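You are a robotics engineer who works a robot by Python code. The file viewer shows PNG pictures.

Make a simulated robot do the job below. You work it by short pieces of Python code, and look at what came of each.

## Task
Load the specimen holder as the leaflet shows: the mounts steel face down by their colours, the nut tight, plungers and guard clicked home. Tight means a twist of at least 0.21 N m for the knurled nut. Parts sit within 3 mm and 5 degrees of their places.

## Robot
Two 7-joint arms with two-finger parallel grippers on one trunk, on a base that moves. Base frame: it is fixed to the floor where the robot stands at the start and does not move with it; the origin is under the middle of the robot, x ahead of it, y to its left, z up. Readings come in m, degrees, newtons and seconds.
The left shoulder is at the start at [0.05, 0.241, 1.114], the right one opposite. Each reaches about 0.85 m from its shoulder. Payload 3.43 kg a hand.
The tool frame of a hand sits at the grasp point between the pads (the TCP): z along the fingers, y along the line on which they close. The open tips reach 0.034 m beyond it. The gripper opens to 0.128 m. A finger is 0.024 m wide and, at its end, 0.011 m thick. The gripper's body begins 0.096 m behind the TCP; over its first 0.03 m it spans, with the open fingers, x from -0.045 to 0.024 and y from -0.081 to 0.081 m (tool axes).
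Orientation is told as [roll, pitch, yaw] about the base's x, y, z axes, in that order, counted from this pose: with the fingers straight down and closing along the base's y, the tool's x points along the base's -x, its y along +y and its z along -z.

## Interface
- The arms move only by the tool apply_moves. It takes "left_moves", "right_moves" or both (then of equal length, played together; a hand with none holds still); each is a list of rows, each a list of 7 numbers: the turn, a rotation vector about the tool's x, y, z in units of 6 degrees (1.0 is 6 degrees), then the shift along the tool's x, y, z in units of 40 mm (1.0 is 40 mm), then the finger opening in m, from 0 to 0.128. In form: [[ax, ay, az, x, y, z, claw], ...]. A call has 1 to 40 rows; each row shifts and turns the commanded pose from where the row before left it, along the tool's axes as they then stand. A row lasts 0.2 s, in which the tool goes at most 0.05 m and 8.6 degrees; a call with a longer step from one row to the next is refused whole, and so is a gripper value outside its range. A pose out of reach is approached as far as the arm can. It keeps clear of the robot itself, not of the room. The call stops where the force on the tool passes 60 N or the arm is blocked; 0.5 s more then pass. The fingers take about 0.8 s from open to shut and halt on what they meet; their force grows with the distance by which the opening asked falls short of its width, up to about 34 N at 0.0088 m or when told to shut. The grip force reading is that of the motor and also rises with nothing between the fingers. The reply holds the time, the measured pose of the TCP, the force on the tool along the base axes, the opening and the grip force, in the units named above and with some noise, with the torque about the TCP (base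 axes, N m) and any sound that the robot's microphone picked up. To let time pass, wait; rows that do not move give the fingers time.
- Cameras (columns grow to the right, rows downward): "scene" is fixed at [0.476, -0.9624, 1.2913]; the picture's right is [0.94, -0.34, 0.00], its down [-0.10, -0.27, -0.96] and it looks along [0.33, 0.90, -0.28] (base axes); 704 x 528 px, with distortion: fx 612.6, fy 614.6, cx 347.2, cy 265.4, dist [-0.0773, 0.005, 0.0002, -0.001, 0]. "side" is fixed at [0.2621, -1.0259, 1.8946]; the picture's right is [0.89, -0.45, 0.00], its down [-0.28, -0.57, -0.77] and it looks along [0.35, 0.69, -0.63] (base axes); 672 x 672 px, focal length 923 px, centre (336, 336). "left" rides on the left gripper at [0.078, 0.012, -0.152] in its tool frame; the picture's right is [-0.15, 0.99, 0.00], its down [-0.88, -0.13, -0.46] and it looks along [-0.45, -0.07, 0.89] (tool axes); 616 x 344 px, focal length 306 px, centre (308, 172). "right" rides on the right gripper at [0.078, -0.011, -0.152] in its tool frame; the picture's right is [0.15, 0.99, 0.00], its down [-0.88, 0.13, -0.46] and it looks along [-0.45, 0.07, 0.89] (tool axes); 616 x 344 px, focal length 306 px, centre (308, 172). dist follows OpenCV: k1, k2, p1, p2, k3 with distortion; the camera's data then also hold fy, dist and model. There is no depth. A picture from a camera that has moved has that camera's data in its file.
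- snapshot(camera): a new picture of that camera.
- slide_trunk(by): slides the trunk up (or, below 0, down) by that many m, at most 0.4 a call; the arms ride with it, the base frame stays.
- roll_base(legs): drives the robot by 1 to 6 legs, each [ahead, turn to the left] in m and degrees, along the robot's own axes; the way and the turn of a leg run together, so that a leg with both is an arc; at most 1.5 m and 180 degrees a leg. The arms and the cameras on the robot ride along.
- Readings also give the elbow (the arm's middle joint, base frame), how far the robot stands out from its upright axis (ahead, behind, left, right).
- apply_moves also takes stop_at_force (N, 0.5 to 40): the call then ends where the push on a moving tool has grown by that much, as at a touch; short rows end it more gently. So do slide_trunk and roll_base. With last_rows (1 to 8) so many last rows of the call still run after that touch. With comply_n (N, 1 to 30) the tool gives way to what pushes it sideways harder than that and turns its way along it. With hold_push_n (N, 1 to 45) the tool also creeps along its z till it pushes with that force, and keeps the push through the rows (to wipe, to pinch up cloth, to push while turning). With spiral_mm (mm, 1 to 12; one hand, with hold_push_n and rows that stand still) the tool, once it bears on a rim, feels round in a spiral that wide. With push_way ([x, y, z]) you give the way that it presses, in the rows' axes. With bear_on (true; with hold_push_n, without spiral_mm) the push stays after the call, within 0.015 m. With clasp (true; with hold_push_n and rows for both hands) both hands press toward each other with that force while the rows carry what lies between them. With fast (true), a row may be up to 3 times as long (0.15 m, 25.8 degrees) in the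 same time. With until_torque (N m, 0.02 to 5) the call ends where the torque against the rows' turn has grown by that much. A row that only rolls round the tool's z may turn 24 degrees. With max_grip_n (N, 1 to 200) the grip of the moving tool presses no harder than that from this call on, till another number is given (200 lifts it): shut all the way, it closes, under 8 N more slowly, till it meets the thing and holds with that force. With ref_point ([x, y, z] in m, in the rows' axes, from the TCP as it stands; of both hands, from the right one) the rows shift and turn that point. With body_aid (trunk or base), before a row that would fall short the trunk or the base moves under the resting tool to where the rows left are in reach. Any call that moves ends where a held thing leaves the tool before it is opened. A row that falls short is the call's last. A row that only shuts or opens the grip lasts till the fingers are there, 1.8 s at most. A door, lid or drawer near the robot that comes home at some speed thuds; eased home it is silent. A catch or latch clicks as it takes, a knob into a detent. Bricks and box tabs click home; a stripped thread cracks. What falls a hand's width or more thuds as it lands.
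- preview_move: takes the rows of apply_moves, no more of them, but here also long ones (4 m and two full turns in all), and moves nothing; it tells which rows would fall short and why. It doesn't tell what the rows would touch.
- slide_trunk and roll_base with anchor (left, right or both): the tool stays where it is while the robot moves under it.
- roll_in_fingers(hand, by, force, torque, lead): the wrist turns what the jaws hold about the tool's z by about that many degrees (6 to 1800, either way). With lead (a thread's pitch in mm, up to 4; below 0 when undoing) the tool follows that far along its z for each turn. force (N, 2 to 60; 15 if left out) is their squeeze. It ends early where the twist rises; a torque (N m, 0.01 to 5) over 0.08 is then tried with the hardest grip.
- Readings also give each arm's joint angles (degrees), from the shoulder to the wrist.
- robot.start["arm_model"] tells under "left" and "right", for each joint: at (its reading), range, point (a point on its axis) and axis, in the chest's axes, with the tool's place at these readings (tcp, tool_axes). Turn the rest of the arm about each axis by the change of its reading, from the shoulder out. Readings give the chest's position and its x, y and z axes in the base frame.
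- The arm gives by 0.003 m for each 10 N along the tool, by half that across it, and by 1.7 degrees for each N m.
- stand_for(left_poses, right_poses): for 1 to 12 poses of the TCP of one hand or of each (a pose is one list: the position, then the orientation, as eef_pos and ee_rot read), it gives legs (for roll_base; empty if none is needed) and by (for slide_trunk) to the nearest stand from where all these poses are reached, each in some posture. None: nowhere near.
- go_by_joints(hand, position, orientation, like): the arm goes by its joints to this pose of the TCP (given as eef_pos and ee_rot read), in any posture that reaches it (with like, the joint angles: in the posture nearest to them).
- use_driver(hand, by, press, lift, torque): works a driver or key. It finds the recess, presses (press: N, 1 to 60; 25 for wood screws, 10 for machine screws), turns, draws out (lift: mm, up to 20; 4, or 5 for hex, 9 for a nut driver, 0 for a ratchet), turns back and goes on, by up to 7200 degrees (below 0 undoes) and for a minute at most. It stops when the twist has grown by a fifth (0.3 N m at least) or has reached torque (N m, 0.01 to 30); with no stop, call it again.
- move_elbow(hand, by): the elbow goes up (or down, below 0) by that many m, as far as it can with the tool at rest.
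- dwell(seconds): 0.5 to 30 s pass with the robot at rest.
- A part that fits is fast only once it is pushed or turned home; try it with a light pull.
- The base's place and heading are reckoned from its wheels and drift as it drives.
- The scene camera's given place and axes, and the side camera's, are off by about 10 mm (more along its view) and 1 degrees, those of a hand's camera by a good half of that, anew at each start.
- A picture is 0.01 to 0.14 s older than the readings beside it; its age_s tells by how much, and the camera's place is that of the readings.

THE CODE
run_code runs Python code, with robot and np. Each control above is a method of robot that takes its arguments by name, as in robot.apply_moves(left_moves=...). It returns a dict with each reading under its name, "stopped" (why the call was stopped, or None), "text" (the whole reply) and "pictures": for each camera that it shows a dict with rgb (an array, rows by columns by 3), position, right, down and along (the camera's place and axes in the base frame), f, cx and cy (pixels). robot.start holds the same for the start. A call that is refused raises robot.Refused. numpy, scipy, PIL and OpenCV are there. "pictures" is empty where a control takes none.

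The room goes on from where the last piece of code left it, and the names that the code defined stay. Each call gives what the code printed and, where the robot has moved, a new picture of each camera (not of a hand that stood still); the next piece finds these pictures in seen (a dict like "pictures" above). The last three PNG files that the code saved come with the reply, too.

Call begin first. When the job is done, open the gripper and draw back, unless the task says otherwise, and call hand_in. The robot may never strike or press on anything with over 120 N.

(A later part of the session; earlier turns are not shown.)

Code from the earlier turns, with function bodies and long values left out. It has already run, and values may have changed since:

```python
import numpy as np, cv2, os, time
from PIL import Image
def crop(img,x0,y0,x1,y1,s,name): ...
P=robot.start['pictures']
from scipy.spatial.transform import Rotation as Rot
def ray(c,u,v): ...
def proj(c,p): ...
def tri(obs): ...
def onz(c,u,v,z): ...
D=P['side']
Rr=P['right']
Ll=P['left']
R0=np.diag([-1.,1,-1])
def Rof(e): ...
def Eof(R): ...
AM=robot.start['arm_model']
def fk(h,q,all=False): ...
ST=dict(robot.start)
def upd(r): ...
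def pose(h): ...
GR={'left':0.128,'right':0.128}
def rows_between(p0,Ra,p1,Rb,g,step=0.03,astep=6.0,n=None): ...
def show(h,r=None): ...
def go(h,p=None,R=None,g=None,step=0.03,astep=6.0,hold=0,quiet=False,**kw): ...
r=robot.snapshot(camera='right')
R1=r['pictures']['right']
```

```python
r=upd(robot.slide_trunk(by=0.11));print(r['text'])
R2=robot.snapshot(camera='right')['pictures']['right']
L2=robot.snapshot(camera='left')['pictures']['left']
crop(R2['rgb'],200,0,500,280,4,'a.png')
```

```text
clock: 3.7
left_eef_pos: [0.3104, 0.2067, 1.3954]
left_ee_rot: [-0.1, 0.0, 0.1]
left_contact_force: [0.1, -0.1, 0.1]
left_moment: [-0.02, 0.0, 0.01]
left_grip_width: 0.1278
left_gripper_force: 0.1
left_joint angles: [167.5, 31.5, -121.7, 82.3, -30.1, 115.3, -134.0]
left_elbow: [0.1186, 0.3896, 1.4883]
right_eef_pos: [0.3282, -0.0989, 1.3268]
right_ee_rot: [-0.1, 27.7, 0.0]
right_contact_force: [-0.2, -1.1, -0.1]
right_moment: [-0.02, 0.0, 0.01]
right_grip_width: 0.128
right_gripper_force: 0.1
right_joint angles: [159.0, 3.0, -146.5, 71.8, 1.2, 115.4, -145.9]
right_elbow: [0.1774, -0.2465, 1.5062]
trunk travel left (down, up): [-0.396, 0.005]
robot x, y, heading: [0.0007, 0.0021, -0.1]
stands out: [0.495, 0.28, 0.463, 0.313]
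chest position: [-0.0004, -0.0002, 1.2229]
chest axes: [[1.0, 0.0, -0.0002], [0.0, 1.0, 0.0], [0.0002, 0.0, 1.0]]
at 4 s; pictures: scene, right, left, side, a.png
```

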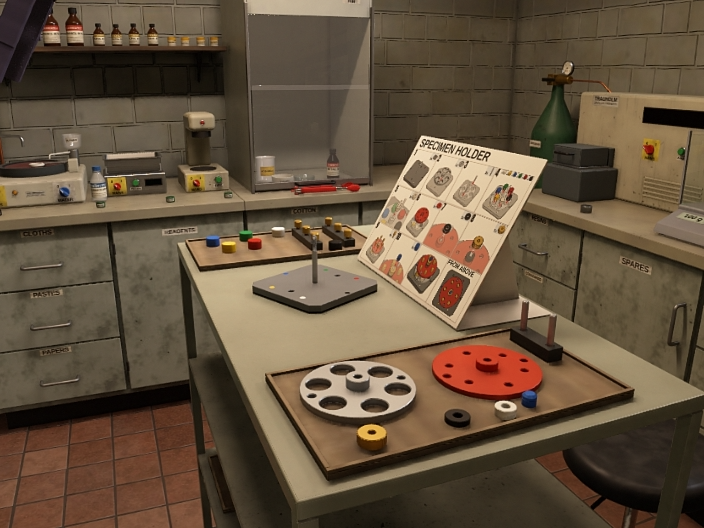

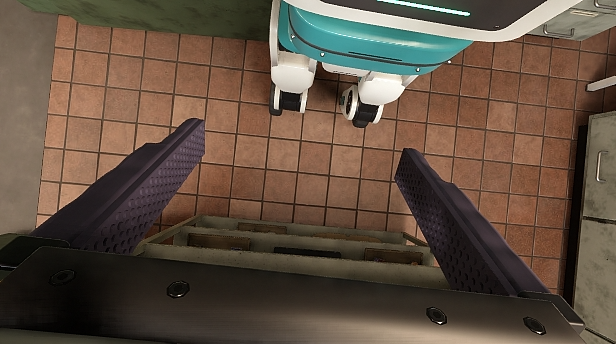

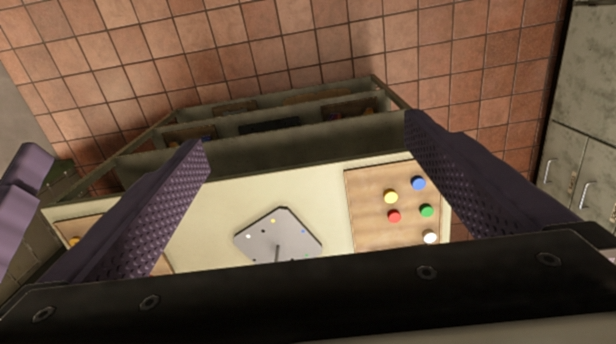

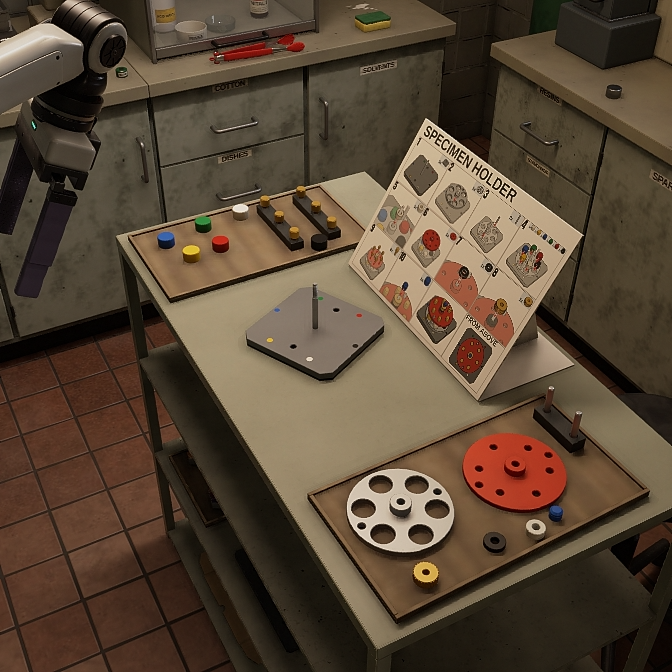

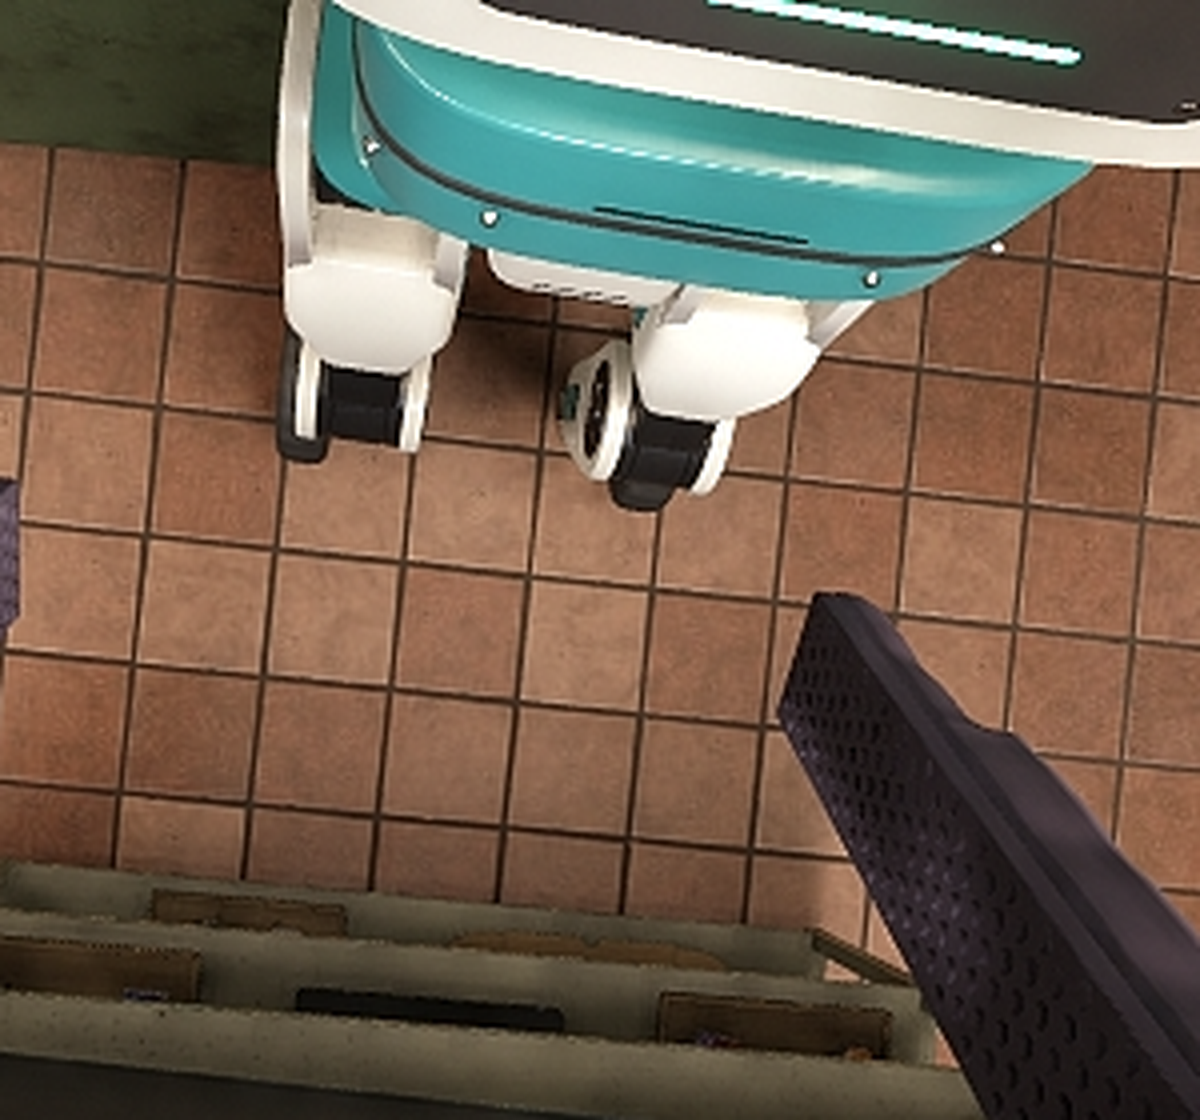

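```python
go('right',[0.36,-0.25,1.25],[0,0,0])
go('left',[0.36,0.28,1.25],[0,0,0])
r=upd(robot.roll_base(legs=[[0.32,0]]));print(r['text'])
```

```text
right t 5.4 pos [0.3603, -0.2494, 1.2516] rot [0.3, -0.2, 0.0] F [0.1, -0.2, 0.4] M [-0.01, 0.0, -0.04] w 0.128 gf 0.2 q [156.5, 47.1, -124.3, 104.3, -45.9, 99.1, -132.6] stop None
left t 7.0 pos [0.3585, 0.2791, 1.2495] rot [-0.1, 0.0, 0.0] F [0.5, 0.8, -0.5] M [0.0, 0.03, 0.02] w 0.1278 gf 0.0 q [153.7, 52.6, -120.7, 104.3, -50.0, 103.8, -133.7] stop None
clock: 13.4
left_eef_pos: [0.637, 0.2822, 1.2487]
left_ee_rot: [-0.1, -0.1, 0.3]
left_contact_force: [-0.3, 0.4, -0.2]
left_moment: [0.0, -0.01, -0.02]
left_grip_width: 0.1278
left_gripper_force: 0.1
left_joint angles: [153.7, 52.6, -120.7, 104.3, -50.1, 103.8, -133.6]
left_elbow: [0.422, 0.4811, 1.3993]
right_eef_pos: [0.64, -0.2442, 1.2522]
right_ee_rot: [0.2, -0.1, 0.2]
right_contact_force: [0.0, -0.1, -0.2]
right_moment: [-0.04, -0.01, 0.03]
right_grip_width: 0.128
right_gripper_force: 0.1
right_joint angles: [156.4, 46.9, -124.4, 104.2, -45.8, 99.2, -132.6]
right_elbow: [0.4316, -0.4523, 1.4257]
trunk travel left (down, up): [-0.396, 0.006]
robot x, y, heading: [0.2801, -0.0012, 0.1]
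stands out: [0.408, 0.28, 0.549, 0.529]
chest position: [0.2786, 0.0034, 1.2249]
chest axes: [[1.0, 0.0045, 0.0], [-0.0045, 1.0, 0.0], [0.0, 0.0, 1.0]]
stops so far: 1
stopped in leg 1: the robot was blocked (the scanner: something stands in the base's way); the commanded pose is now the measured one
at 13 s; pictures: scene, right, left, side
```

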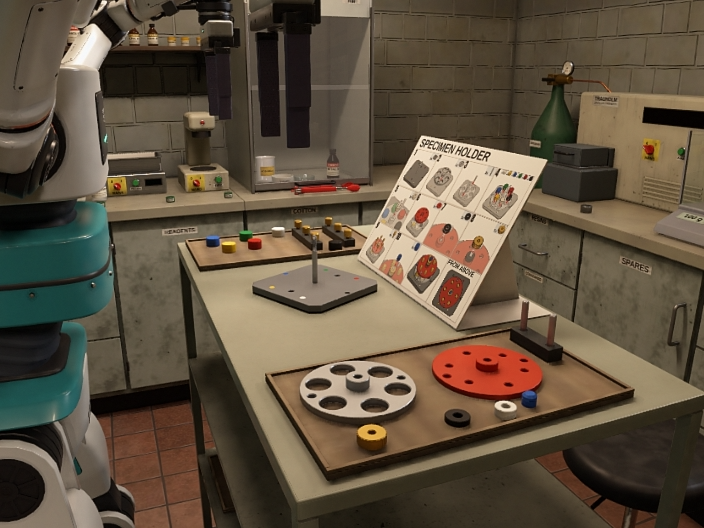

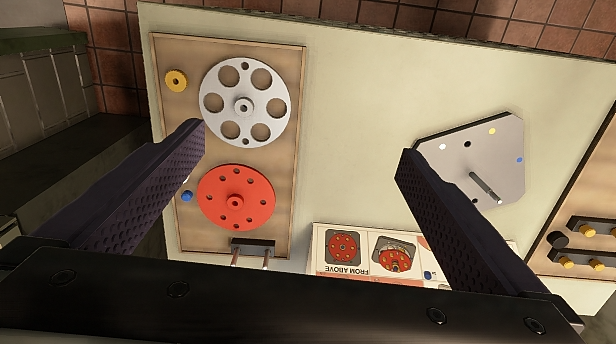

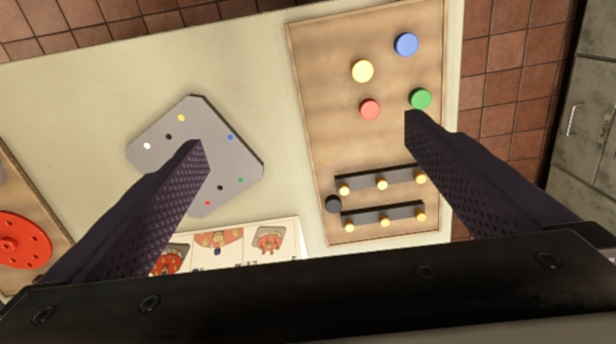

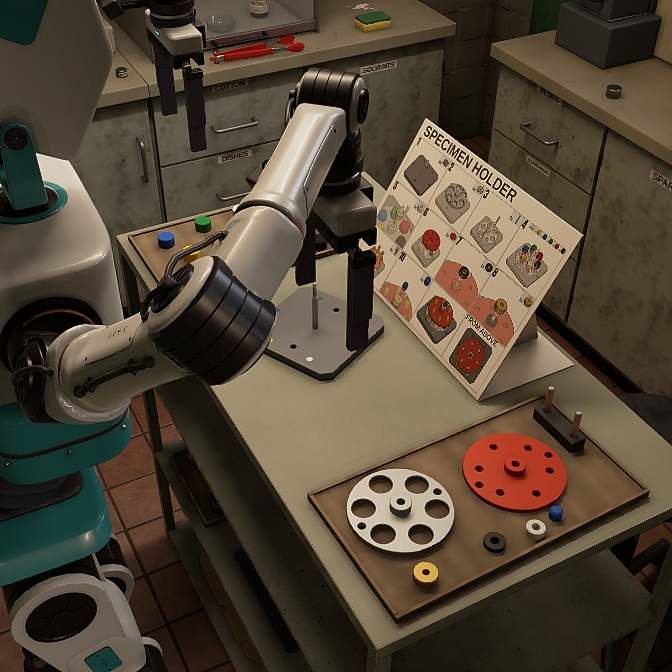

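```python
VIEWS=[]
def snap(cam,tag=''):
    c=dict(robot.snapshot(camera=cam)['pictures'][cam]);c['cam']=cam;c['tag']=tag;c['id']=len(VIEWS)
    if cam in('left','right'): c['tcp'],c['R']=pose(cam);c['w']=ST[cam+'_grip_width']
    VIEWS.append(c);return c
def extra(r):
    for l in r['text'].split('\n'):
        if not any(l.startswith(k) for k in('clock','left_','right_','trunk travel','robot x','stands out','chest ','stops so far')): print('   >>',l)
def sheet(imgs,name,cols=2,s=1):
    imgs=[cv2.resize(i,None,fx=s,fy=s,interpolation=cv2.INTER_CUBIC) if s!=1 else i for i in imgs]
    H=max(i.shape[0] for i in imgs);W=max(i.shape[1] for i in imgs);rows=(len(imgs)+cols-1)//cols
    o=np.zeros((H*rows,W*cols,3),np.uint8)
    for k,i in enumerate(imgs): o[(k//cols)*H:(k//cols)*H+i.shape[0],(k%cols)*W:(k%cols)*W+i.shape[1]]=i
    Image.fromarray(o).save(name)
snap('right','far');snap('left','far')
extra(go('left',[0.62,0.42,1.25],[0,0,0]))
vs=[]
for p,e in [([0.78,0.03,1.15],[0,0,0]),([0.80,0.04,1.10],[0,0,0]),([0.78,0.0,1.10],[0,0,-45]),([0.755,-0.01,1.10],[0,0,-90])]:
    extra(go('right',p,e,hold=2));vs.append(snap('right','cal'))
sheet([v['rgb'] for v in vs],'a.png')
```

```text
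left t 14.9 pos [0.618, 0.4195, 1.2511] rot [-0.1, -0.1, 0.3] F [0.0, 0.5, -0.5] M [-0.01, -0.03, 0.04] w 0.1278 gf 0.0 q [165.6, 67.7, -132.7, 98.3, -61.0, 115.4, -152.8] stop None
   >> left joints allow a turn about the tool's z of: [10.0, -320.0]
right t 17.7 pos [0.7791, 0.0293, 1.1489] rot [0.1, -0.1, 0.2] F [0.6, 0.4, -0.1] M [0.0, 0.0, 0.01] w 0.128 gf 0.1 q [124.5, -3.0, -116.8, 60.3, -46.4, 86.2, -126.8] stop None
   >> right joints allow a turn about the tool's z of: [150.0, -50.0]
right t 18.7 pos [0.7994, 0.0407, 1.0992] rot [-0.1, 0.2, -0.1] F [0.0, 0.2, 0.9] M [0.02, -0.04, 0.0] w 0.128 gf 0.1 q [118.0, -6.3, -118.5, 55.4, -49.2, 83.4, -127.8] stop None
   >> right joints allow a turn about the tool's z of: [140.0, -50.0]
right t 20.7 pos [0.7801, -0.0015, 1.1008] rot [0.1, -0.2, -45.0] F [0.8, 0.1, -1.0] M [0.01, -0.01, -0.03] w 0.128 gf 0.0 q [126.4, 0.3, -126.6, 70.6, -42.2, 75.2, -83.4] stop None
   >> right joints allow a turn about the tool's z of: [270.0, -100.0]
right t 22.8 pos [0.7561, -0.0087, 1.0998] rot [-0.1, 0.0, -90.2] F [0.6, -0.7, -0.3] M [-0.01, -0.03, 0.02] w 0.128 gf 0.1 q [130.9, 2.1, -128.9, 79.1, -39.6, 71.2, -36.4] stop None
   >> right joints allow a turn about the tool's z of: [220.0, -150.0]
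at 23 s; pictures: scene, right, left, side, a.png
```

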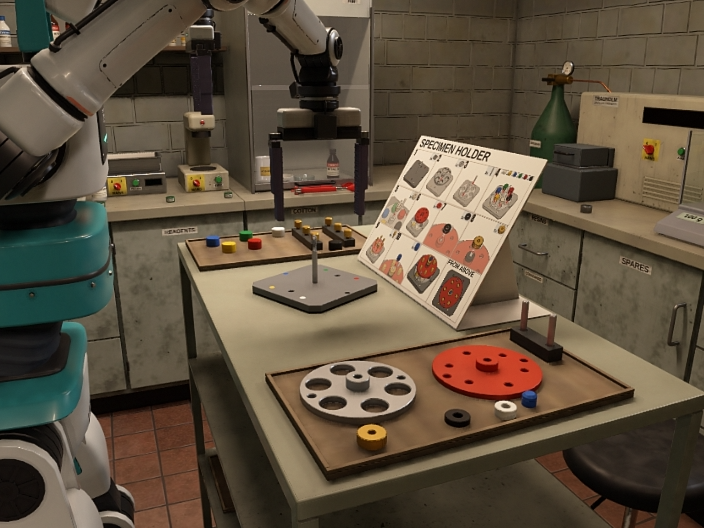

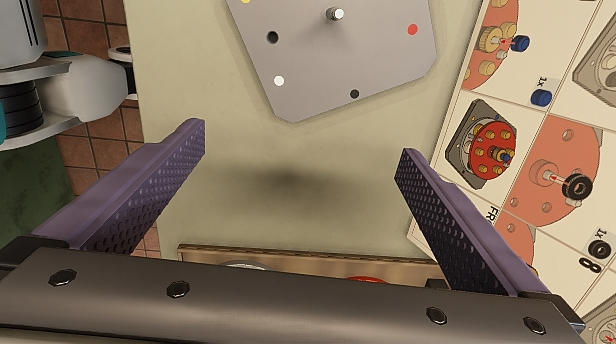

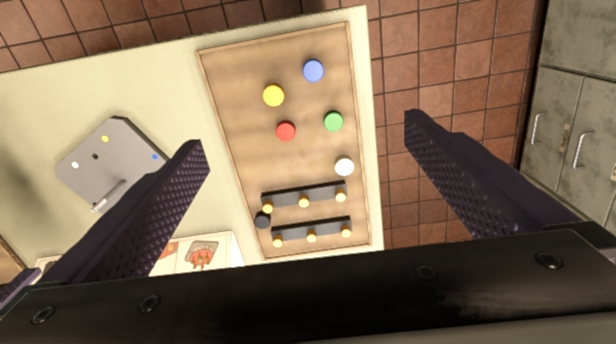

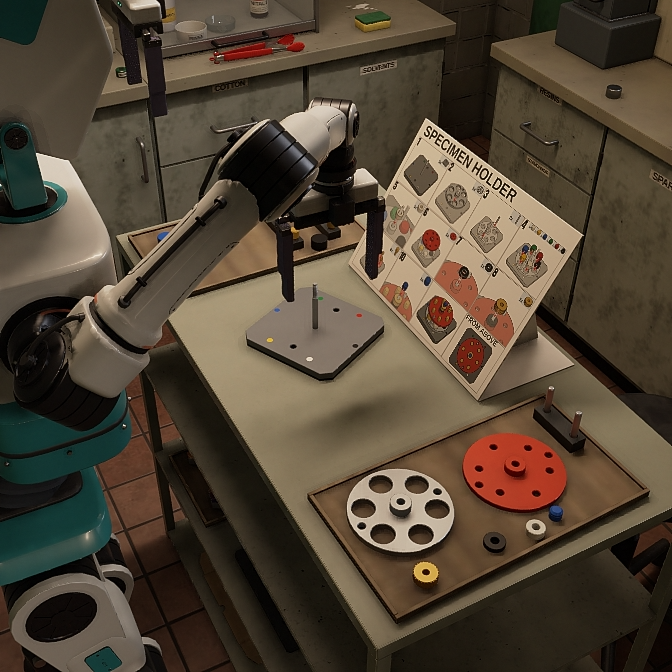

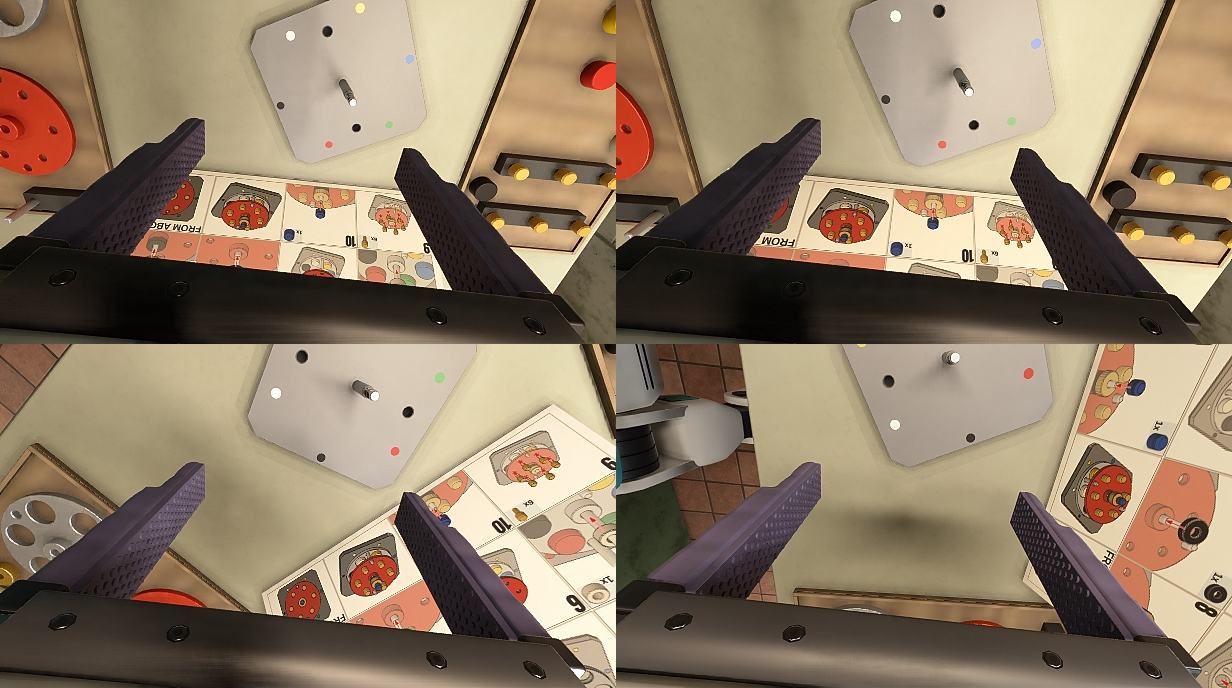

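```python
vs=[]
for p,e in [([0.75,0.06,1.09],[0,0,-90]),([0.76,0.06,1.09],[0,0,-135]),([0.77,0.04,1.09],[0,0,-180]),([0.70,0.10,1.13],[-15,0,-180]),([0.74,0.06,1.09],[0,20,-90]),([0.73,0.06,1.08],[0,0,-45]),([0.73,0.04,1.08],[0,0,0]),([0.68,0.04,1.08],[0,-15,0])]:
    extra(go('right',p,e,hold=2));vs.append(snap('right','cal'))
sheet([v['rgb'] for v in vs],'a.png')
```

```text
right t 24.2 pos [0.7503, 0.0616, 1.0907] rot [-0.1, 0.0, -90.0] F [0.3, -0.3, 0.2] M [-0.01, -0.03, 0.01] w 0.128 gf 0.1 q [126.9, -8.1, -125.7, 69.2, -38.7, 73.2, -32.8] stop None
   >> right joints allow a turn about the tool's z of: [60.0, -150.0]
right t 26.4 pos [0.7601, 0.0577, 1.0899] rot [0.3, 0.1, -134.9] F [-0.5, -0.5, -0.2] M [-0.03, 0.01, -0.01] w 0.128 gf 0.0 q [124.4, -7.2, -123.3, 67.1, -42.6, 75.3, 12.4] stop None
   >> right joints allow a turn about the tool's z of: [80.0, -190.0]
right t 28.5 pos [0.7695, 0.04, 1.0887] rot [-0.1, -0.2, -180.0] F [-0.1, 0.8, -0.4] M [-0.03, -0.03, -0.02] w 0.128 gf 0.0 q [124.7, -5.4, -125.5, 67.3, -41.3, 74.8, 54.6] stop None
   >> right joints allow a turn about the tool's z of: [90.0, -240.0]
right t 29.9 pos [0.6995, 0.1019, 1.1306] rot [-14.8, 0.1, -179.9] F [0.2, 0.2, -0.5] M [-0.03, 0.01, -0.02] w 0.128 gf 0.0 q [131.3, 0.7, -116.9, 83.7, -37.6, 61.5, 64.1] stop None
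   >> right joints allow a turn about the tool's z of: [140.0, -250.0]
right t 33.4 pos [0.7402, 0.0577, 1.09] rot [-0.1, 20.4, -89.9] F [-0.1, 0.0, 0.7] M [0.0, 0.01, 0.02] w 0.128 gf 0.0 q [112.9, 14.3, -104.8, 86.7, -58.9, 64.3, -24.1] stop None
   >> right joints allow a turn about the tool's z of: [230.0, -150.0]
right t 35.7 pos [0.7286, 0.0599, 1.0792] rot [-0.1, -0.1, -45.0] F [-0.2, 0.3, -0.4] M [0.01, 0.0, -0.01] w 0.128 gf 0.1 q [113.0, -0.3, -104.1, 75.3, -64.0, 83.3, -63.6] stop None
   >> right joints allow a turn about the tool's z of: [210.0, -110.0]
right t 37.8 pos [0.7307, 0.0417, 1.0815] rot [0.3, 0.2, -0.1] F [0.6, 0.6, 0.5] M [0.01, -0.02, 0.0] w 0.128 gf 0.0 q [110.7, 4.2, -100.2, 78.7, -67.8, 85.9, -107.7] stop None
   >> right joints allow a turn about the tool's z of: [290.0, -60.0]
right t 39.0 pos [0.681, 0.0376, 1.0786] rot [0.1, -15.2, 0.3] F [0.4, 0.4, 1.5] M [-0.01, 0.01, -0.01] w 0.128 gf 0.0 q [118.4, 7.1, -101.9, 103.7, -79.3, 77.1, -86.0] stop None
   >> right joints allow a turn about the tool's z of: [290.0, -80.0]
at 39 s; pictures: scene, right, side, a.png
```

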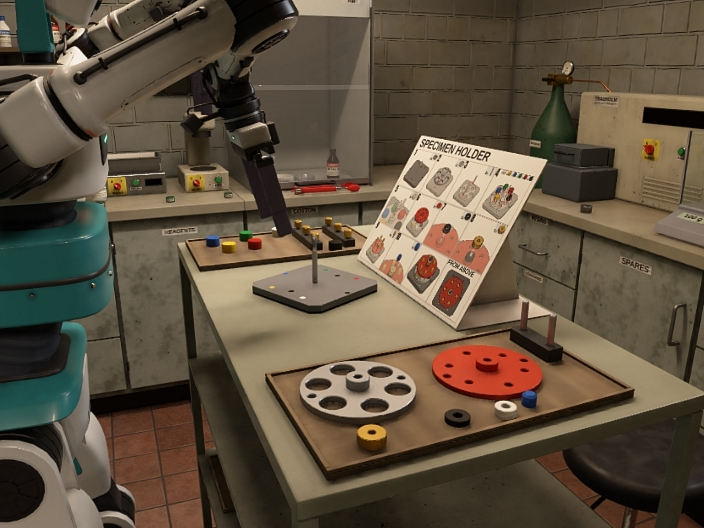

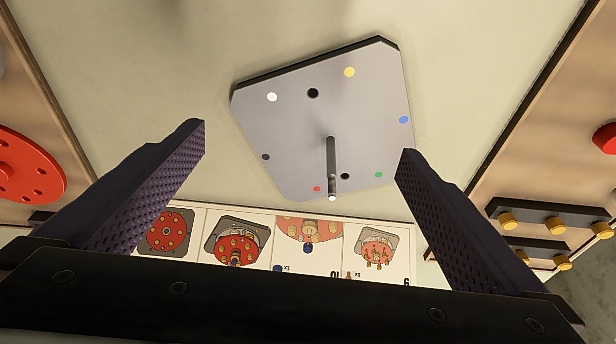

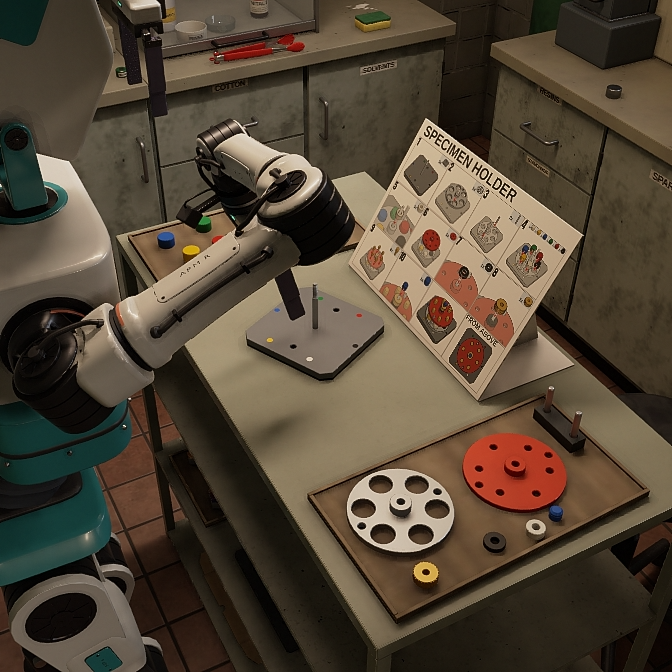

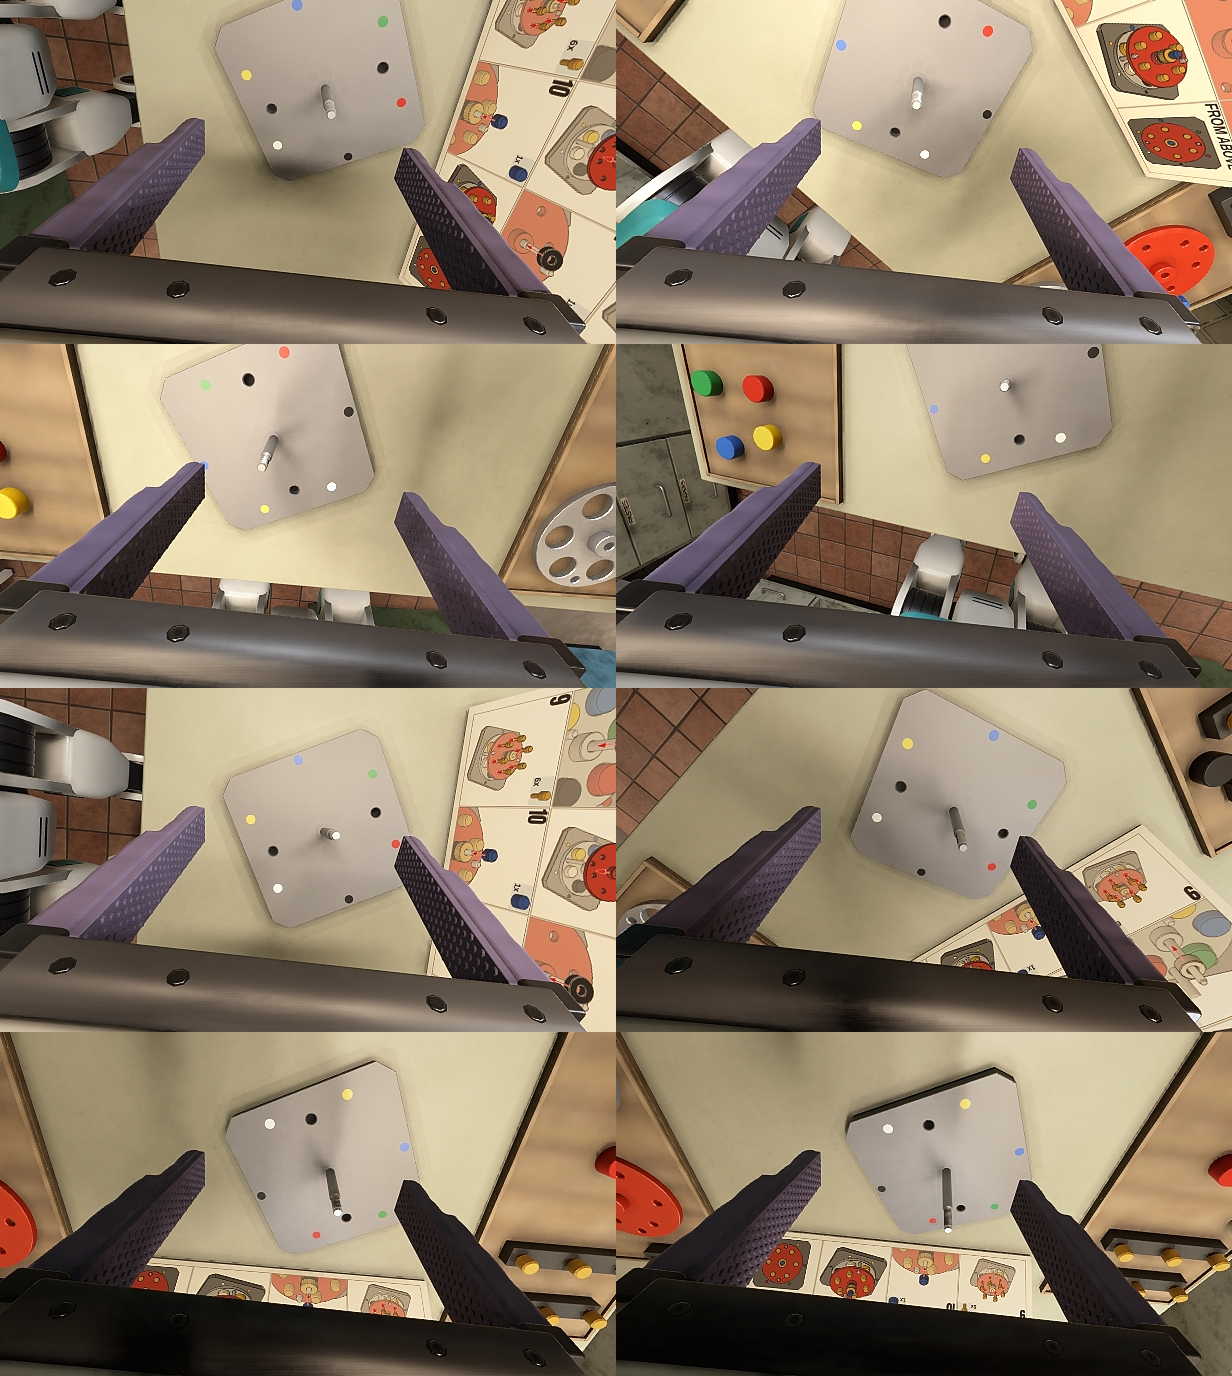

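```python
from scipy.optimize import least_squares
from scipy import ndimage as ndi
def blob(img,u,v,r=9):
    H,W=img.shape[:2];u0=int(round(u));v0=int(round(v))
    if u0-r<0 or u0+r>=W or v0+r>=H: return None
    ya=max(0,v0-r)
    p=img[ya:v0+r+1,u0-r:u0+r+1].astype(float)
    yy,xx=np.mgrid[ya:v0+r+1,u0-r:u0+r+1];rr=np.hypot(xx-u,yy-v)
    bg=np.median(p[(rr>r-2)&(rr<=r+1)],0);fg=np.median(p[rr<2.2],0)
    d=fg-bg;a=np.clip(((p-bg)@d)/(d@d),0,1);a=np.clip((a-0.25)/0.5,0,1)
    lab,n=ndi.label(a>0);l=lab[v0-ya,r]
    if l==0: return None
    a=a*(lab==l)*(rr<=r)
    if a[0].sum()>0.5 and ya==0: return None
    return float((a*xx).sum()/a.sum()),float((a*yy).sum()/a.sum()),float(a.sum())
seeds={2:dict(w=(290,36),y=(360,8),b=(409,59),g=(389,125),r=(329,145),k=(280,105),h1=(327,31),h2=(356,128)),
3:dict(w=(279,16),b=(420,44),g=(395,121),r=(326,145),k=(269,99),h1=(323,11),h2=(357,125)),
4:dict(w=(276,49),g=(439,34),r=(395,107),k=(321,113),h1=(302,12),h2=(408,68)),
5:dict(w=(278,81),r=(412,29),k=(354,94),h1=(272,37)),
6:dict(w=(277,145),y=(246,75),g=(383,21),r=(401,102),k=(348,157),h1=(271,108),h2=(382,68)),
7:dict(b=(225,45),y=(241,126),w=(308,154),k=(371,114),r=(372,31),h1=(279,132),h2=(328,21)),
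8:dict(g=(206,41),r=(284,8),k=(348,68),w=(331,143),y=(264,165),h1=(294,146),h2=(248,36)),
9:dict(b=(318,65),y=(369,114),w=(444,94),k=(477,9),h1=(403,95)),
10:dict(b=(298,72),g=(372,86),k=(349,211),w=(278,200),y=(250,131),h1=(273,163),h2=(376,124)),
11:dict(y=(292,55),b=(378,47),g=(416,116),r=(376,179),k=(305,184),w=(261,129),h1=(285,98),h2=(387,145)),
12:dict(w=(269,92),y=(347,62),b=(404,115),g=(382,182),r=(316,203),k=(261,164),h1=(311,87)),
13:dict(w=(272,96),y=(349,72),b=(403,120),g=(379,174),r=(316,189),k=(265,157),h1=(313,93))}
OBS=[]
for i,s in seeds.items():
    for k,(u,v) in s.items():
        b=blob(VIEWS[i]['rgb'],u,v)
        if b: OBS.append((i,k,b[0],b[1]))
def camM(c): return np.stack([c['right'],c['down'],c['along']],1)
# nominal mounts
for h in('right','left'):
    T=[(v['R'].T@(v['position']-v['tcp']),v['R'].T@camM(v)) for v in VIEWS if v['cam']==h]
    print(h,np.mean([t[0] for t in T],0),np.std([t[0] for t in T],0));print(np.mean([t[1] for t in T],0),np.std([t[1] for t in T],0).max())
def corr(c,x):
    M=camM(c);M2=M@Rot.from_rotvec(x[3:6]).as_matrix()
    o=dict(c);o['position']=c['position']+M@x[:3];o['right'],o['down'],o['along']=M2.T
    if len(x)>6:o['f']=c['f']*(1+x[6])
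    if len(x)>7:o['dist']=np.array([x[7],0,0,0,0.])
    o['cx']=c['cx']-0.5;o['cy']=c['cy']-0.5
    return o
names=['w','y','b','g','r','k','h1','h2']
p0=np.array([tri([(VIEWS[i],u,v) for i,k,u,v in OBS if k==n])[0] for n in names]);print(p0)
ids=sorted(seeds)
def viewcorr(c,d):
    o=dict(c);dR=Rot.from_rotvec(d[3:]).as_matrix();o['position']=c['tcp']+dR@(c['position']-c['tcp'])+d[:3]
    o['right'],o['down'],o['along']=(dR@camM(c)).T;return o
def res(x,nh,perview):
    he=x[:nh];pts=x[nh:nh+24].reshape(8,3);out=[]
    C={i:corr(viewcorr(VIEWS[i],x[nh+24+6*j:nh+30+6*j]) if perview else VIEWS[i],he) for j,i in enumerate(ids)}
    for i,k,u,v in OBS: out+=list((proj(C[i],pts[names.index(k)])[0]-(u,v))/0.15)
    if perview: out+=list((x[nh+24:].reshape(-1,6)/np.array([2e-4]*3+[1e-3]*3)).ravel())
    return np.array(out)
for nh,pv in((6,0),(8,0),(6,1),(8,1)):
    s=least_squares(res,np.r_[np.zeros(nh),p0.ravel(),np.zeros(6*len(ids)*pv)],args=(nh,pv),x_scale=1e-3)
    print(nh,pv,'rms px',np.sqrt(np.mean(s.fun[:2*len(OBS)]**2))*0.15,'he',s.x[:3]*1000,np.degrees(s.x[3:6]),s.x[6:nh]);print(s.x[nh:nh+24].reshape(8,3))
    if pv: print(s.x[nh+24:].reshape(-1,6)*np.array([1000]*3+[57.3]*3))
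    if (nh,pv)==(6,1): SOL=s
```

```text
right [ 0.0776 -0.0116 -0.1527] [0.0005 0.0012 0.0009]
[[ 0.1465 -0.8806 -0.4507]
 [ 0.9892  0.1308  0.0662]
 [ 0.0006 -0.4555  0.8902]] 0.0013061356652250143
left [ 0.0786  0.0122 -0.1517] [0. 0. 0.]
[[-0.1461 -0.8821 -0.4479]
 [ 0.9893 -0.1305 -0.0655]
 [-0.0007 -0.4527  0.8917]] 0.0
[[0.7237 0.0034 0.9202]
 [0.685  0.076  0.9202]
 [0.7284 0.1452 0.9193]
 [0.8101 0.1422 0.9197]
 [0.8492 0.0704 0.9187]
 [0.8058 0.0009 0.9192]
 [0.7133 0.0444 0.9192]
 [0.8209 0.1028 0.9171]]
6 0 rms px 0.6213171703675948 he [ 2.2652 -6.3395 -0.7148] [-0.9238  0.1064  0.1967] []
[[0.7251 0.0044 0.9188]
 [0.6861 0.0768 0.9182]
 [0.7295 0.147  0.9182]
 [0.8116 0.1443 0.9192]
 [0.8506 0.072  0.9192]
 [0.8074 0.0021 0.9191]
 [0.7147 0.0455 0.9177]
 [0.8225 0.1038 0.9185]]
8 0 rms px 0.5997533389662554 he [  0.6191  -4.2675 -17.3428] [-0.5341  0.3762  0.1967] [0.0504 0.0203]
[[0.7251 0.0044 0.9186]
 [0.686  0.0768 0.9176]
 [0.7294 0.1471 0.9181]
 [0.8117 0.1445 0.9186]
 [0.851  0.0721 0.918 ]
 [0.8075 0.0022 0.9188]
 [0.7146 0.0455 0.9175]
 [0.8227 0.1039 0.918 ]]
6 1 rms px 0.08780581925507115 he [ 3.4304 -3.1973 -0.3617] [-0.4064 -0.0863  0.2009] []
[[0.7251 0.0045 0.919 ]
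 [0.6862 0.0769 0.919 ]
 [0.7295 0.1468 0.9188]
 [0.8117 0.1444 0.9188]
 [0.8508 0.0719 0.9188]
 [0.8073 0.0019 0.919 ]
 [0.7148 0.0456 0.918 ]
 [0.8225 0.1035 0.9182]]
[[ 0.5373 -0.0109 -0.282  -0.0386 -0.1645 -0.0442]
 [ 0.1412 -0.463  -0.0055 -0.1201 -0.0342 -0.0407]
 [-0.5899 -0.2529  0.2749 -0.0269  0.1354 -0.0092]
 [ 0.6953  0.3128 -0.0709  0.0768 -0.1808  0.0096]
 [ 0.2149 -0.1002 -0.0754 -0.0198 -0.0495  0.0124]
 [-0.3204 -0.092  -0.1645 -0.0237  0.0781  0.0559]
 [-0.0155  0.0921  0.1538  0.0253  0.0107  0.0032]
 [-0.1067 -0.2816  0.0786 -0.0957  0.0241 -0.061 ]
 [ 0.1294  0.4029  0.0581  0.1074 -0.0358  0.0388]
 [-0.6354 -0.2957 -0.367  -0.0632  0.1847 -0.0088]
 [ 0.2962  0.2744  0.2511  0.0716 -0.0742  0.0334]
 [-0.3465  0.4141  0.1488  0.0937  0.0363  0.0301]]
8 1 rms px 0.08662874618105548 he [ 2.9846 -3.0558 -5.0063] [-0.3722 -0.0039  0.1908] [0.0141 0.0063]
[[0.7251 0.0045 0.919 ]
 [0.6861 0.0769 0.9188]
 [0.7295 0.1468 0.9188]
 [0.8117 0.1444 0.9188]
 [0.8508 0.0719 0.9187]
 [0.8073 0.002  0.9191]
 [0.7148 0.0456 0.918 ]
 [0.8225 0.1036 0.9181]]
[[ 0.4503 -0.0432 -0.1501 -0.0351 -0.1405 -0.0357]
 [ 0.1491 -0.4399 -0.0405 -0.1165 -0.0355 -0.0383]
 [-0.5724 -0.2294  0.2517 -0.0218  0.1317  0.0008]
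 [ 0.7076  0.3266 -0.0773  0.0806 -0.1832  0.0138]
 [ 0.2129 -0.1087 -0.1021 -0.0217 -0.0468  0.0075]
 [-0.3401 -0.092  -0.2009 -0.0232  0.083   0.0411]
 [-0.0369  0.1123  0.108   0.028   0.0162 -0.0212]
 [-0.0763 -0.2967  0.1047 -0.1015  0.0144 -0.0605]
 [ 0.1063  0.3946  0.1041  0.1059 -0.0314  0.0424]
 [-0.5939 -0.3135 -0.414  -0.0696  0.1814 -0.003 ]
 [ 0.3291  0.2788  0.2432  0.0698 -0.0838  0.0376]
 [-0.3356  0.4112  0.1733  0.0894  0.0279  0.0335]]
at 39 s; pictures: none, as the robot has not moved
```

```python
extra(go('right',[0.73,0.05,1.08],[0,0,0]))
def findpts(c,pts,he):
    cc=corr(c,he);out={}
    for n,p in zip(names,pts):
        u,v=proj(cc,p)[0]
        if 9<v<240 and 210<u<600:
            b=blob(c['rgb'],u,v)
            if b: b=blob(c['rgb'],b[0],b[1])
            if b: out[n]=(b[0],b[1],b[0]-u,b[1]-v)
    return out
PTS=SOL.x[6:30].reshape(8,3);HE={'right':SOL.x[:6].copy()}
for i in range(8):
    c=snap('right','rest');f=findpts(c,PTS,HE['right'])
    print(c['position'],c['along'],c['age_s'],np.array(f['w']),np.array(f['y']))
    if i>=3:
        r=upd(robot.dwell(seconds=0.5));print('   ',ST['clock'],ST['right_eef_pos'],ST['right_ee_rot'],ST['chest position'],ST['right_contact_force'])
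```

```text
right t 40.0 pos [0.7314, 0.053, 1.0806] rot [-0.4, 0.4, -0.2] F [0.1, 0.3, 0.2] M [-0.03, -0.01, -0.01] w 0.128 gf 0.0 q [110.3, 1.4, -99.9, 75.8, -67.9, 86.8, -107.7] stop None
   >> right joints allow a turn about the tool's z of: [260.0, -60.0]
[0.6542 0.0439 1.2329] [ 0.4465  0.0591 -0.8928] 0.036 [258.7188  90.1211   1.0448   0.5957] [336.2919  60.5629   0.9932   0.5953]
[0.6542 0.0439 1.2329] [ 0.4465  0.0591 -0.8928] 0.036 [258.7208  90.1256   1.0468   0.6002] [336.2931  60.561    0.9944   0.5934]
[0.6542 0.0439 1.2329] [ 0.4465  0.0591 -0.8928] 0.036 [258.7195  90.1243   1.0454   0.5989] [336.2912  60.5582   0.9926   0.5906]
[0.6542 0.0439 1.2329] [ 0.4465  0.0591 -0.8928] 0.036 [258.7173  90.1247   1.0433   0.5993] [336.2958  60.5621   0.9972   0.5945]
    40.5 [0.7315, 0.0528, 1.0807] [-0.4, -0.2, -0.2] [0.2786, 0.0027, 1.2239] [-0.5, -0.2, -0.5]
[0.653  0.0432 1.2329] [ 0.4499  0.0582 -0.8912] 0.048 [259.0311  89.1241   0.5327  -0.6276] [336.6064  59.5183   0.595   -0.5359]
    41.0 [0.7315, 0.0528, 1.0807] [-0.4, -0.2, -0.2] [0.2786, 0.0027, 1.2239] [1.0, 0.0, 0.3]
[0.653  0.0432 1.2329] [ 0.4501  0.0582 -0.8911] 0.027 [259.0254  89.1017   0.5157  -0.5837] [336.6152  59.4342   0.5946  -0.535 ]
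    41.5 [0.7316, 0.0528, 1.0807] [-0.4, -0.2, -0.2] [0.2786, 0.0027, 1.2239] [-0.4, 0.1, 0.5]
[0.653  0.0432 1.2329] [ 0.4501  0.0581 -0.8911] 0.039 [259.0533  89.093    0.5357  -0.605 ] [336.6142  59.3891   0.5898  -0.5795]
    42.0 [0.7315, 0.0528, 1.0807] [-0.4, -0.2, -0.2] [0.2786, 0.0027, 1.2239] [-0.3, 0.3, -0.2]
[0.653  0.0432 1.2329] [ 0.45    0.0581 -0.8911] 0.017 [259.0401  89.1277   0.5307  -0.5955] [336.6162  59.4363   0.595   -0.567 ]
    42.5 [0.7315, 0.0528, 1.0807] [-0.4, -0.2, -0.2] [0.2786, 0.0027, 1.2239] [0.2, 0.9, -0.7]
at 43 s; pictures: scene, right, side
```

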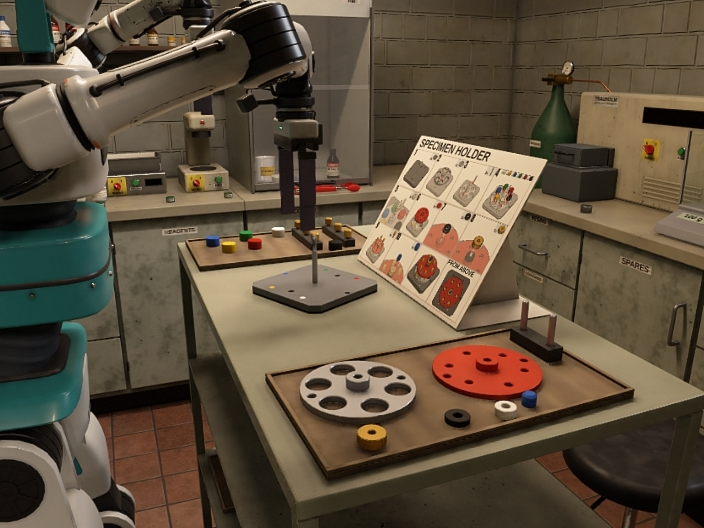

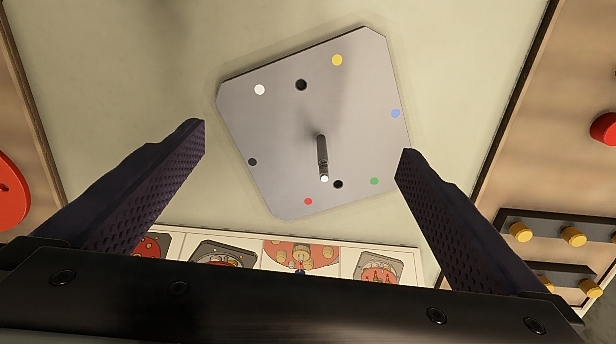

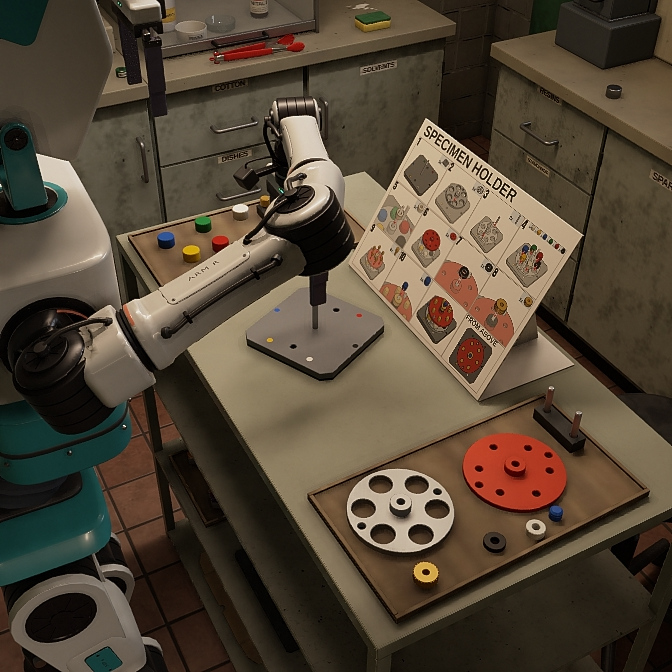

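```python
def settle(t=0.5): return upd(robot.dwell(seconds=t))
def mv(h,p=None,R=None,g=None,quiet=False,t=0.5,**kw):
    r=go(h,p,R,g,quiet=True,**kw);st=r['stopped']
    if not quiet or st or 'reach' in r['text']: extra2(r)
    settle(t);ST['stopped']=st
    if not quiet: show(h)
    return r
def extra2(r):
    for l in r['text'].split('\n'):
        if not any(l.startswith(k) for k in('clock','left_','right_','trunk travel','robot x','stands out','chest ','stops so far','left joints allow','right joints allow')): print('   >>',l)
CAL={'right':[],'left':[]}
for p,e in [([0.73,0.05,1.08],[0,0,0]),([0.68,0.06,1.08],[0,-15,0]),([0.78,0.08,1.09],[10,10,0]),([0.73,0.07,1.08],[0,0,-45]),([0.76,0.10,1.08],[0,0,-90]),([0.75,0.08,1.10],[0,20,-90]),([0.77,0.10,1.16],[0,0,-90]),([0.78,0.08,1.08],[0,0,-135]),([0.785,0.06,1.08],[0,0,-180]),([0.76,0.06,1.13],[10,15,-180])]:
    mv('right',p,e,t=0.8);CAL['right'].append(snap('right','cal2'))
def calib(h,views,he0,pts0,fixpts=False):
    ob=[]
    for j,c in enumerate(views):
        for n,f in findpts(c,pts0,he0).items():
            if np.hypot(f[2],f[3])<3.5 and n not in('h1','h2'): ob.append((j,names.index(n),f[0],f[1]))
    def res(x):
        pts=pts0 if fixpts else x[6:].reshape(-1,3)
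        C=[corr(c,x[:6]) for c in views]
        return np.concatenate([proj(C[j],pts[k])[0]-(u,v) for j,k,u,v in ob])
    s=least_squares(res,he0 if fixpts else np.r_[he0,pts0[:6].ravel()],x_scale=1e-3,loss='soft_l1',f_scale=0.3)
    print('n',len(ob),'rms',np.sqrt(np.mean(s.fun**2)),'he',s.x[:3]*1000,np.degrees(s.x[3:6]))
    e=s.fun.reshape(-1,2);J=np.array([o[0] for o in ob])
    for j in range(len(views)): print(j,(J==j).sum(),e[J==j].mean(0),e[J==j].std(0))
    if not fixpts: print(s.x[6:].reshape(-1,3))
    return s
s=calib('right',CAL['right'],HE['right'],PTS)
```

```text
right t 43.9 pos [0.7292, 0.0488, 1.0795] rot [-0.3, 0.5, -0.3] F [-0.1, -0.5, -0.1] M [0.0, -0.01, 0.02] w 0.128 gf 0.1 q [110.2, 2.2, -99.9, 76.7, -67.8, 86.7, -107.6] stop None
right t 45.8 pos [0.6803, 0.0591, 1.0794] rot [0.2, -15.1, 0.2] F [0.5, -0.5, 0.8] M [-0.03, 0.01, -0.02] w 0.128 gf 0.0 q [118.7, 3.4, -102.0, 100.4, -78.4, 76.5, -85.7] stop None
right t 48.5 pos [0.7782, 0.0803, 1.0891] rot [10.0, 9.8, 0.0] F [1.1, 0.1, -0.4] M [0.0, 0.0, 0.02] w 0.128 gf 0.0 q [103.5, -4.1, -95.4, 50.9, -61.8, 90.7, -123.5] stop None
right t 52.0 pos [0.7292, 0.0705, 1.0829] rot [0.2, 0.1, -45.2] F [-0.7, 0.7, 0.2] M [-0.01, 0.02, -0.01] w 0.128 gf 0.0 q [113.7, -2.0, -104.7, 73.4, -62.8, 83.0, -64.0] stop None
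right t 54.9 pos [0.7604, 0.0983, 1.0778] rot [-0.2, -0.1, -89.7] F [-0.2, 0.2, 0.2] M [0.0, 0.02, -0.02] w 0.128 gf 0.1 q [113.5, -11.6, -110.6, 56.6, -56.6, 83.6, -28.0] stop None
right t 56.9 pos [0.751, 0.0816, 1.1013] rot [0.2, 20.0, -90.3] F [0.2, -0.2, 0.1] M [0.01, -0.02, 0.0] w 0.128 gf 0.0 q [113.6, 9.1, -104.8, 80.1, -56.9, 65.7, -25.0] stop None
right t 58.9 pos [0.7696, 0.0997, 1.1592] rot [0.0, 0.1, -89.8] F [0.3, -0.3, 0.4] M [-0.02, 0.05, 0.01] w 0.128 gf 0.0 q [118.2, -14.9, -106.2, 44.0, -54.5, 94.5, -33.6] stop None
right t 61.6 pos [0.7802, 0.0802, 1.0781] rot [-0.1, -0.2, -134.9] F [-0.3, 0.5, 0.2] M [-0.01, 0.0, -0.01] w 0.128 gf 0.1 q [115.4, -10.8, -116.0, 55.0, -51.5, 82.1, 12.2] stop None
right t 64.4 pos [0.7846, 0.0595, 1.0812] rot [-0.1, 0.4, 180.0] F [-0.2, -0.3, -0.2] M [-0.04, 0.0, 0.0] w 0.128 gf 0.0 q [119.1, -8.5, -121.5, 59.0, -46.5, 78.5, 54.9] stop None
right t 66.2 pos [0.7596, 0.0592, 1.1293] rot [9.9, 14.7, 179.8] F [0.1, 0.3, -0.2] M [-0.01, -0.01, 0.02] w 0.128 gf 0.1 q [132.0, -12.0, -121.3, 71.2, -53.6, 77.7, 69.0] stop None
n 56 rms 0.422365270323917 he [ 6.2141 -1.1402  1.0249] [ 0.0402 -0.5846  0.0544]
0 6 [0.0273 0.3721] [0.1352 0.2963]
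1 6 [-0.0817 -0.2792] [0.1507 0.1317]
2 4 [-1.0016 -0.2158] [0.095  0.0532]
3 6 [0.031 0.794] [0.1243 0.1647]
4 6 [ 0.4663 -0.8048] [0.2226 0.1625]
5 6 [ 0.1078 -0.544 ] [0.1498 0.2608]
6 6 [-0.1173  0.0543] [0.0902 0.0622]
7 6 [-0.0613  0.0776] [0.1162 0.0648]
8 6 [0.0603 0.3039] [0.145  0.2079]
9 4 [-0.0156  0.0975] [0.1478 0.0529]
[[0.7245 0.0055 0.9201]
 [0.6858 0.0777 0.9207]
 [0.7288 0.147  0.9205]
 [0.8105 0.1444 0.9197]
 [0.8492 0.0723 0.9197]
 [0.8062 0.0029 0.9198]]
at 66 s; pictures: scene, right, side
```

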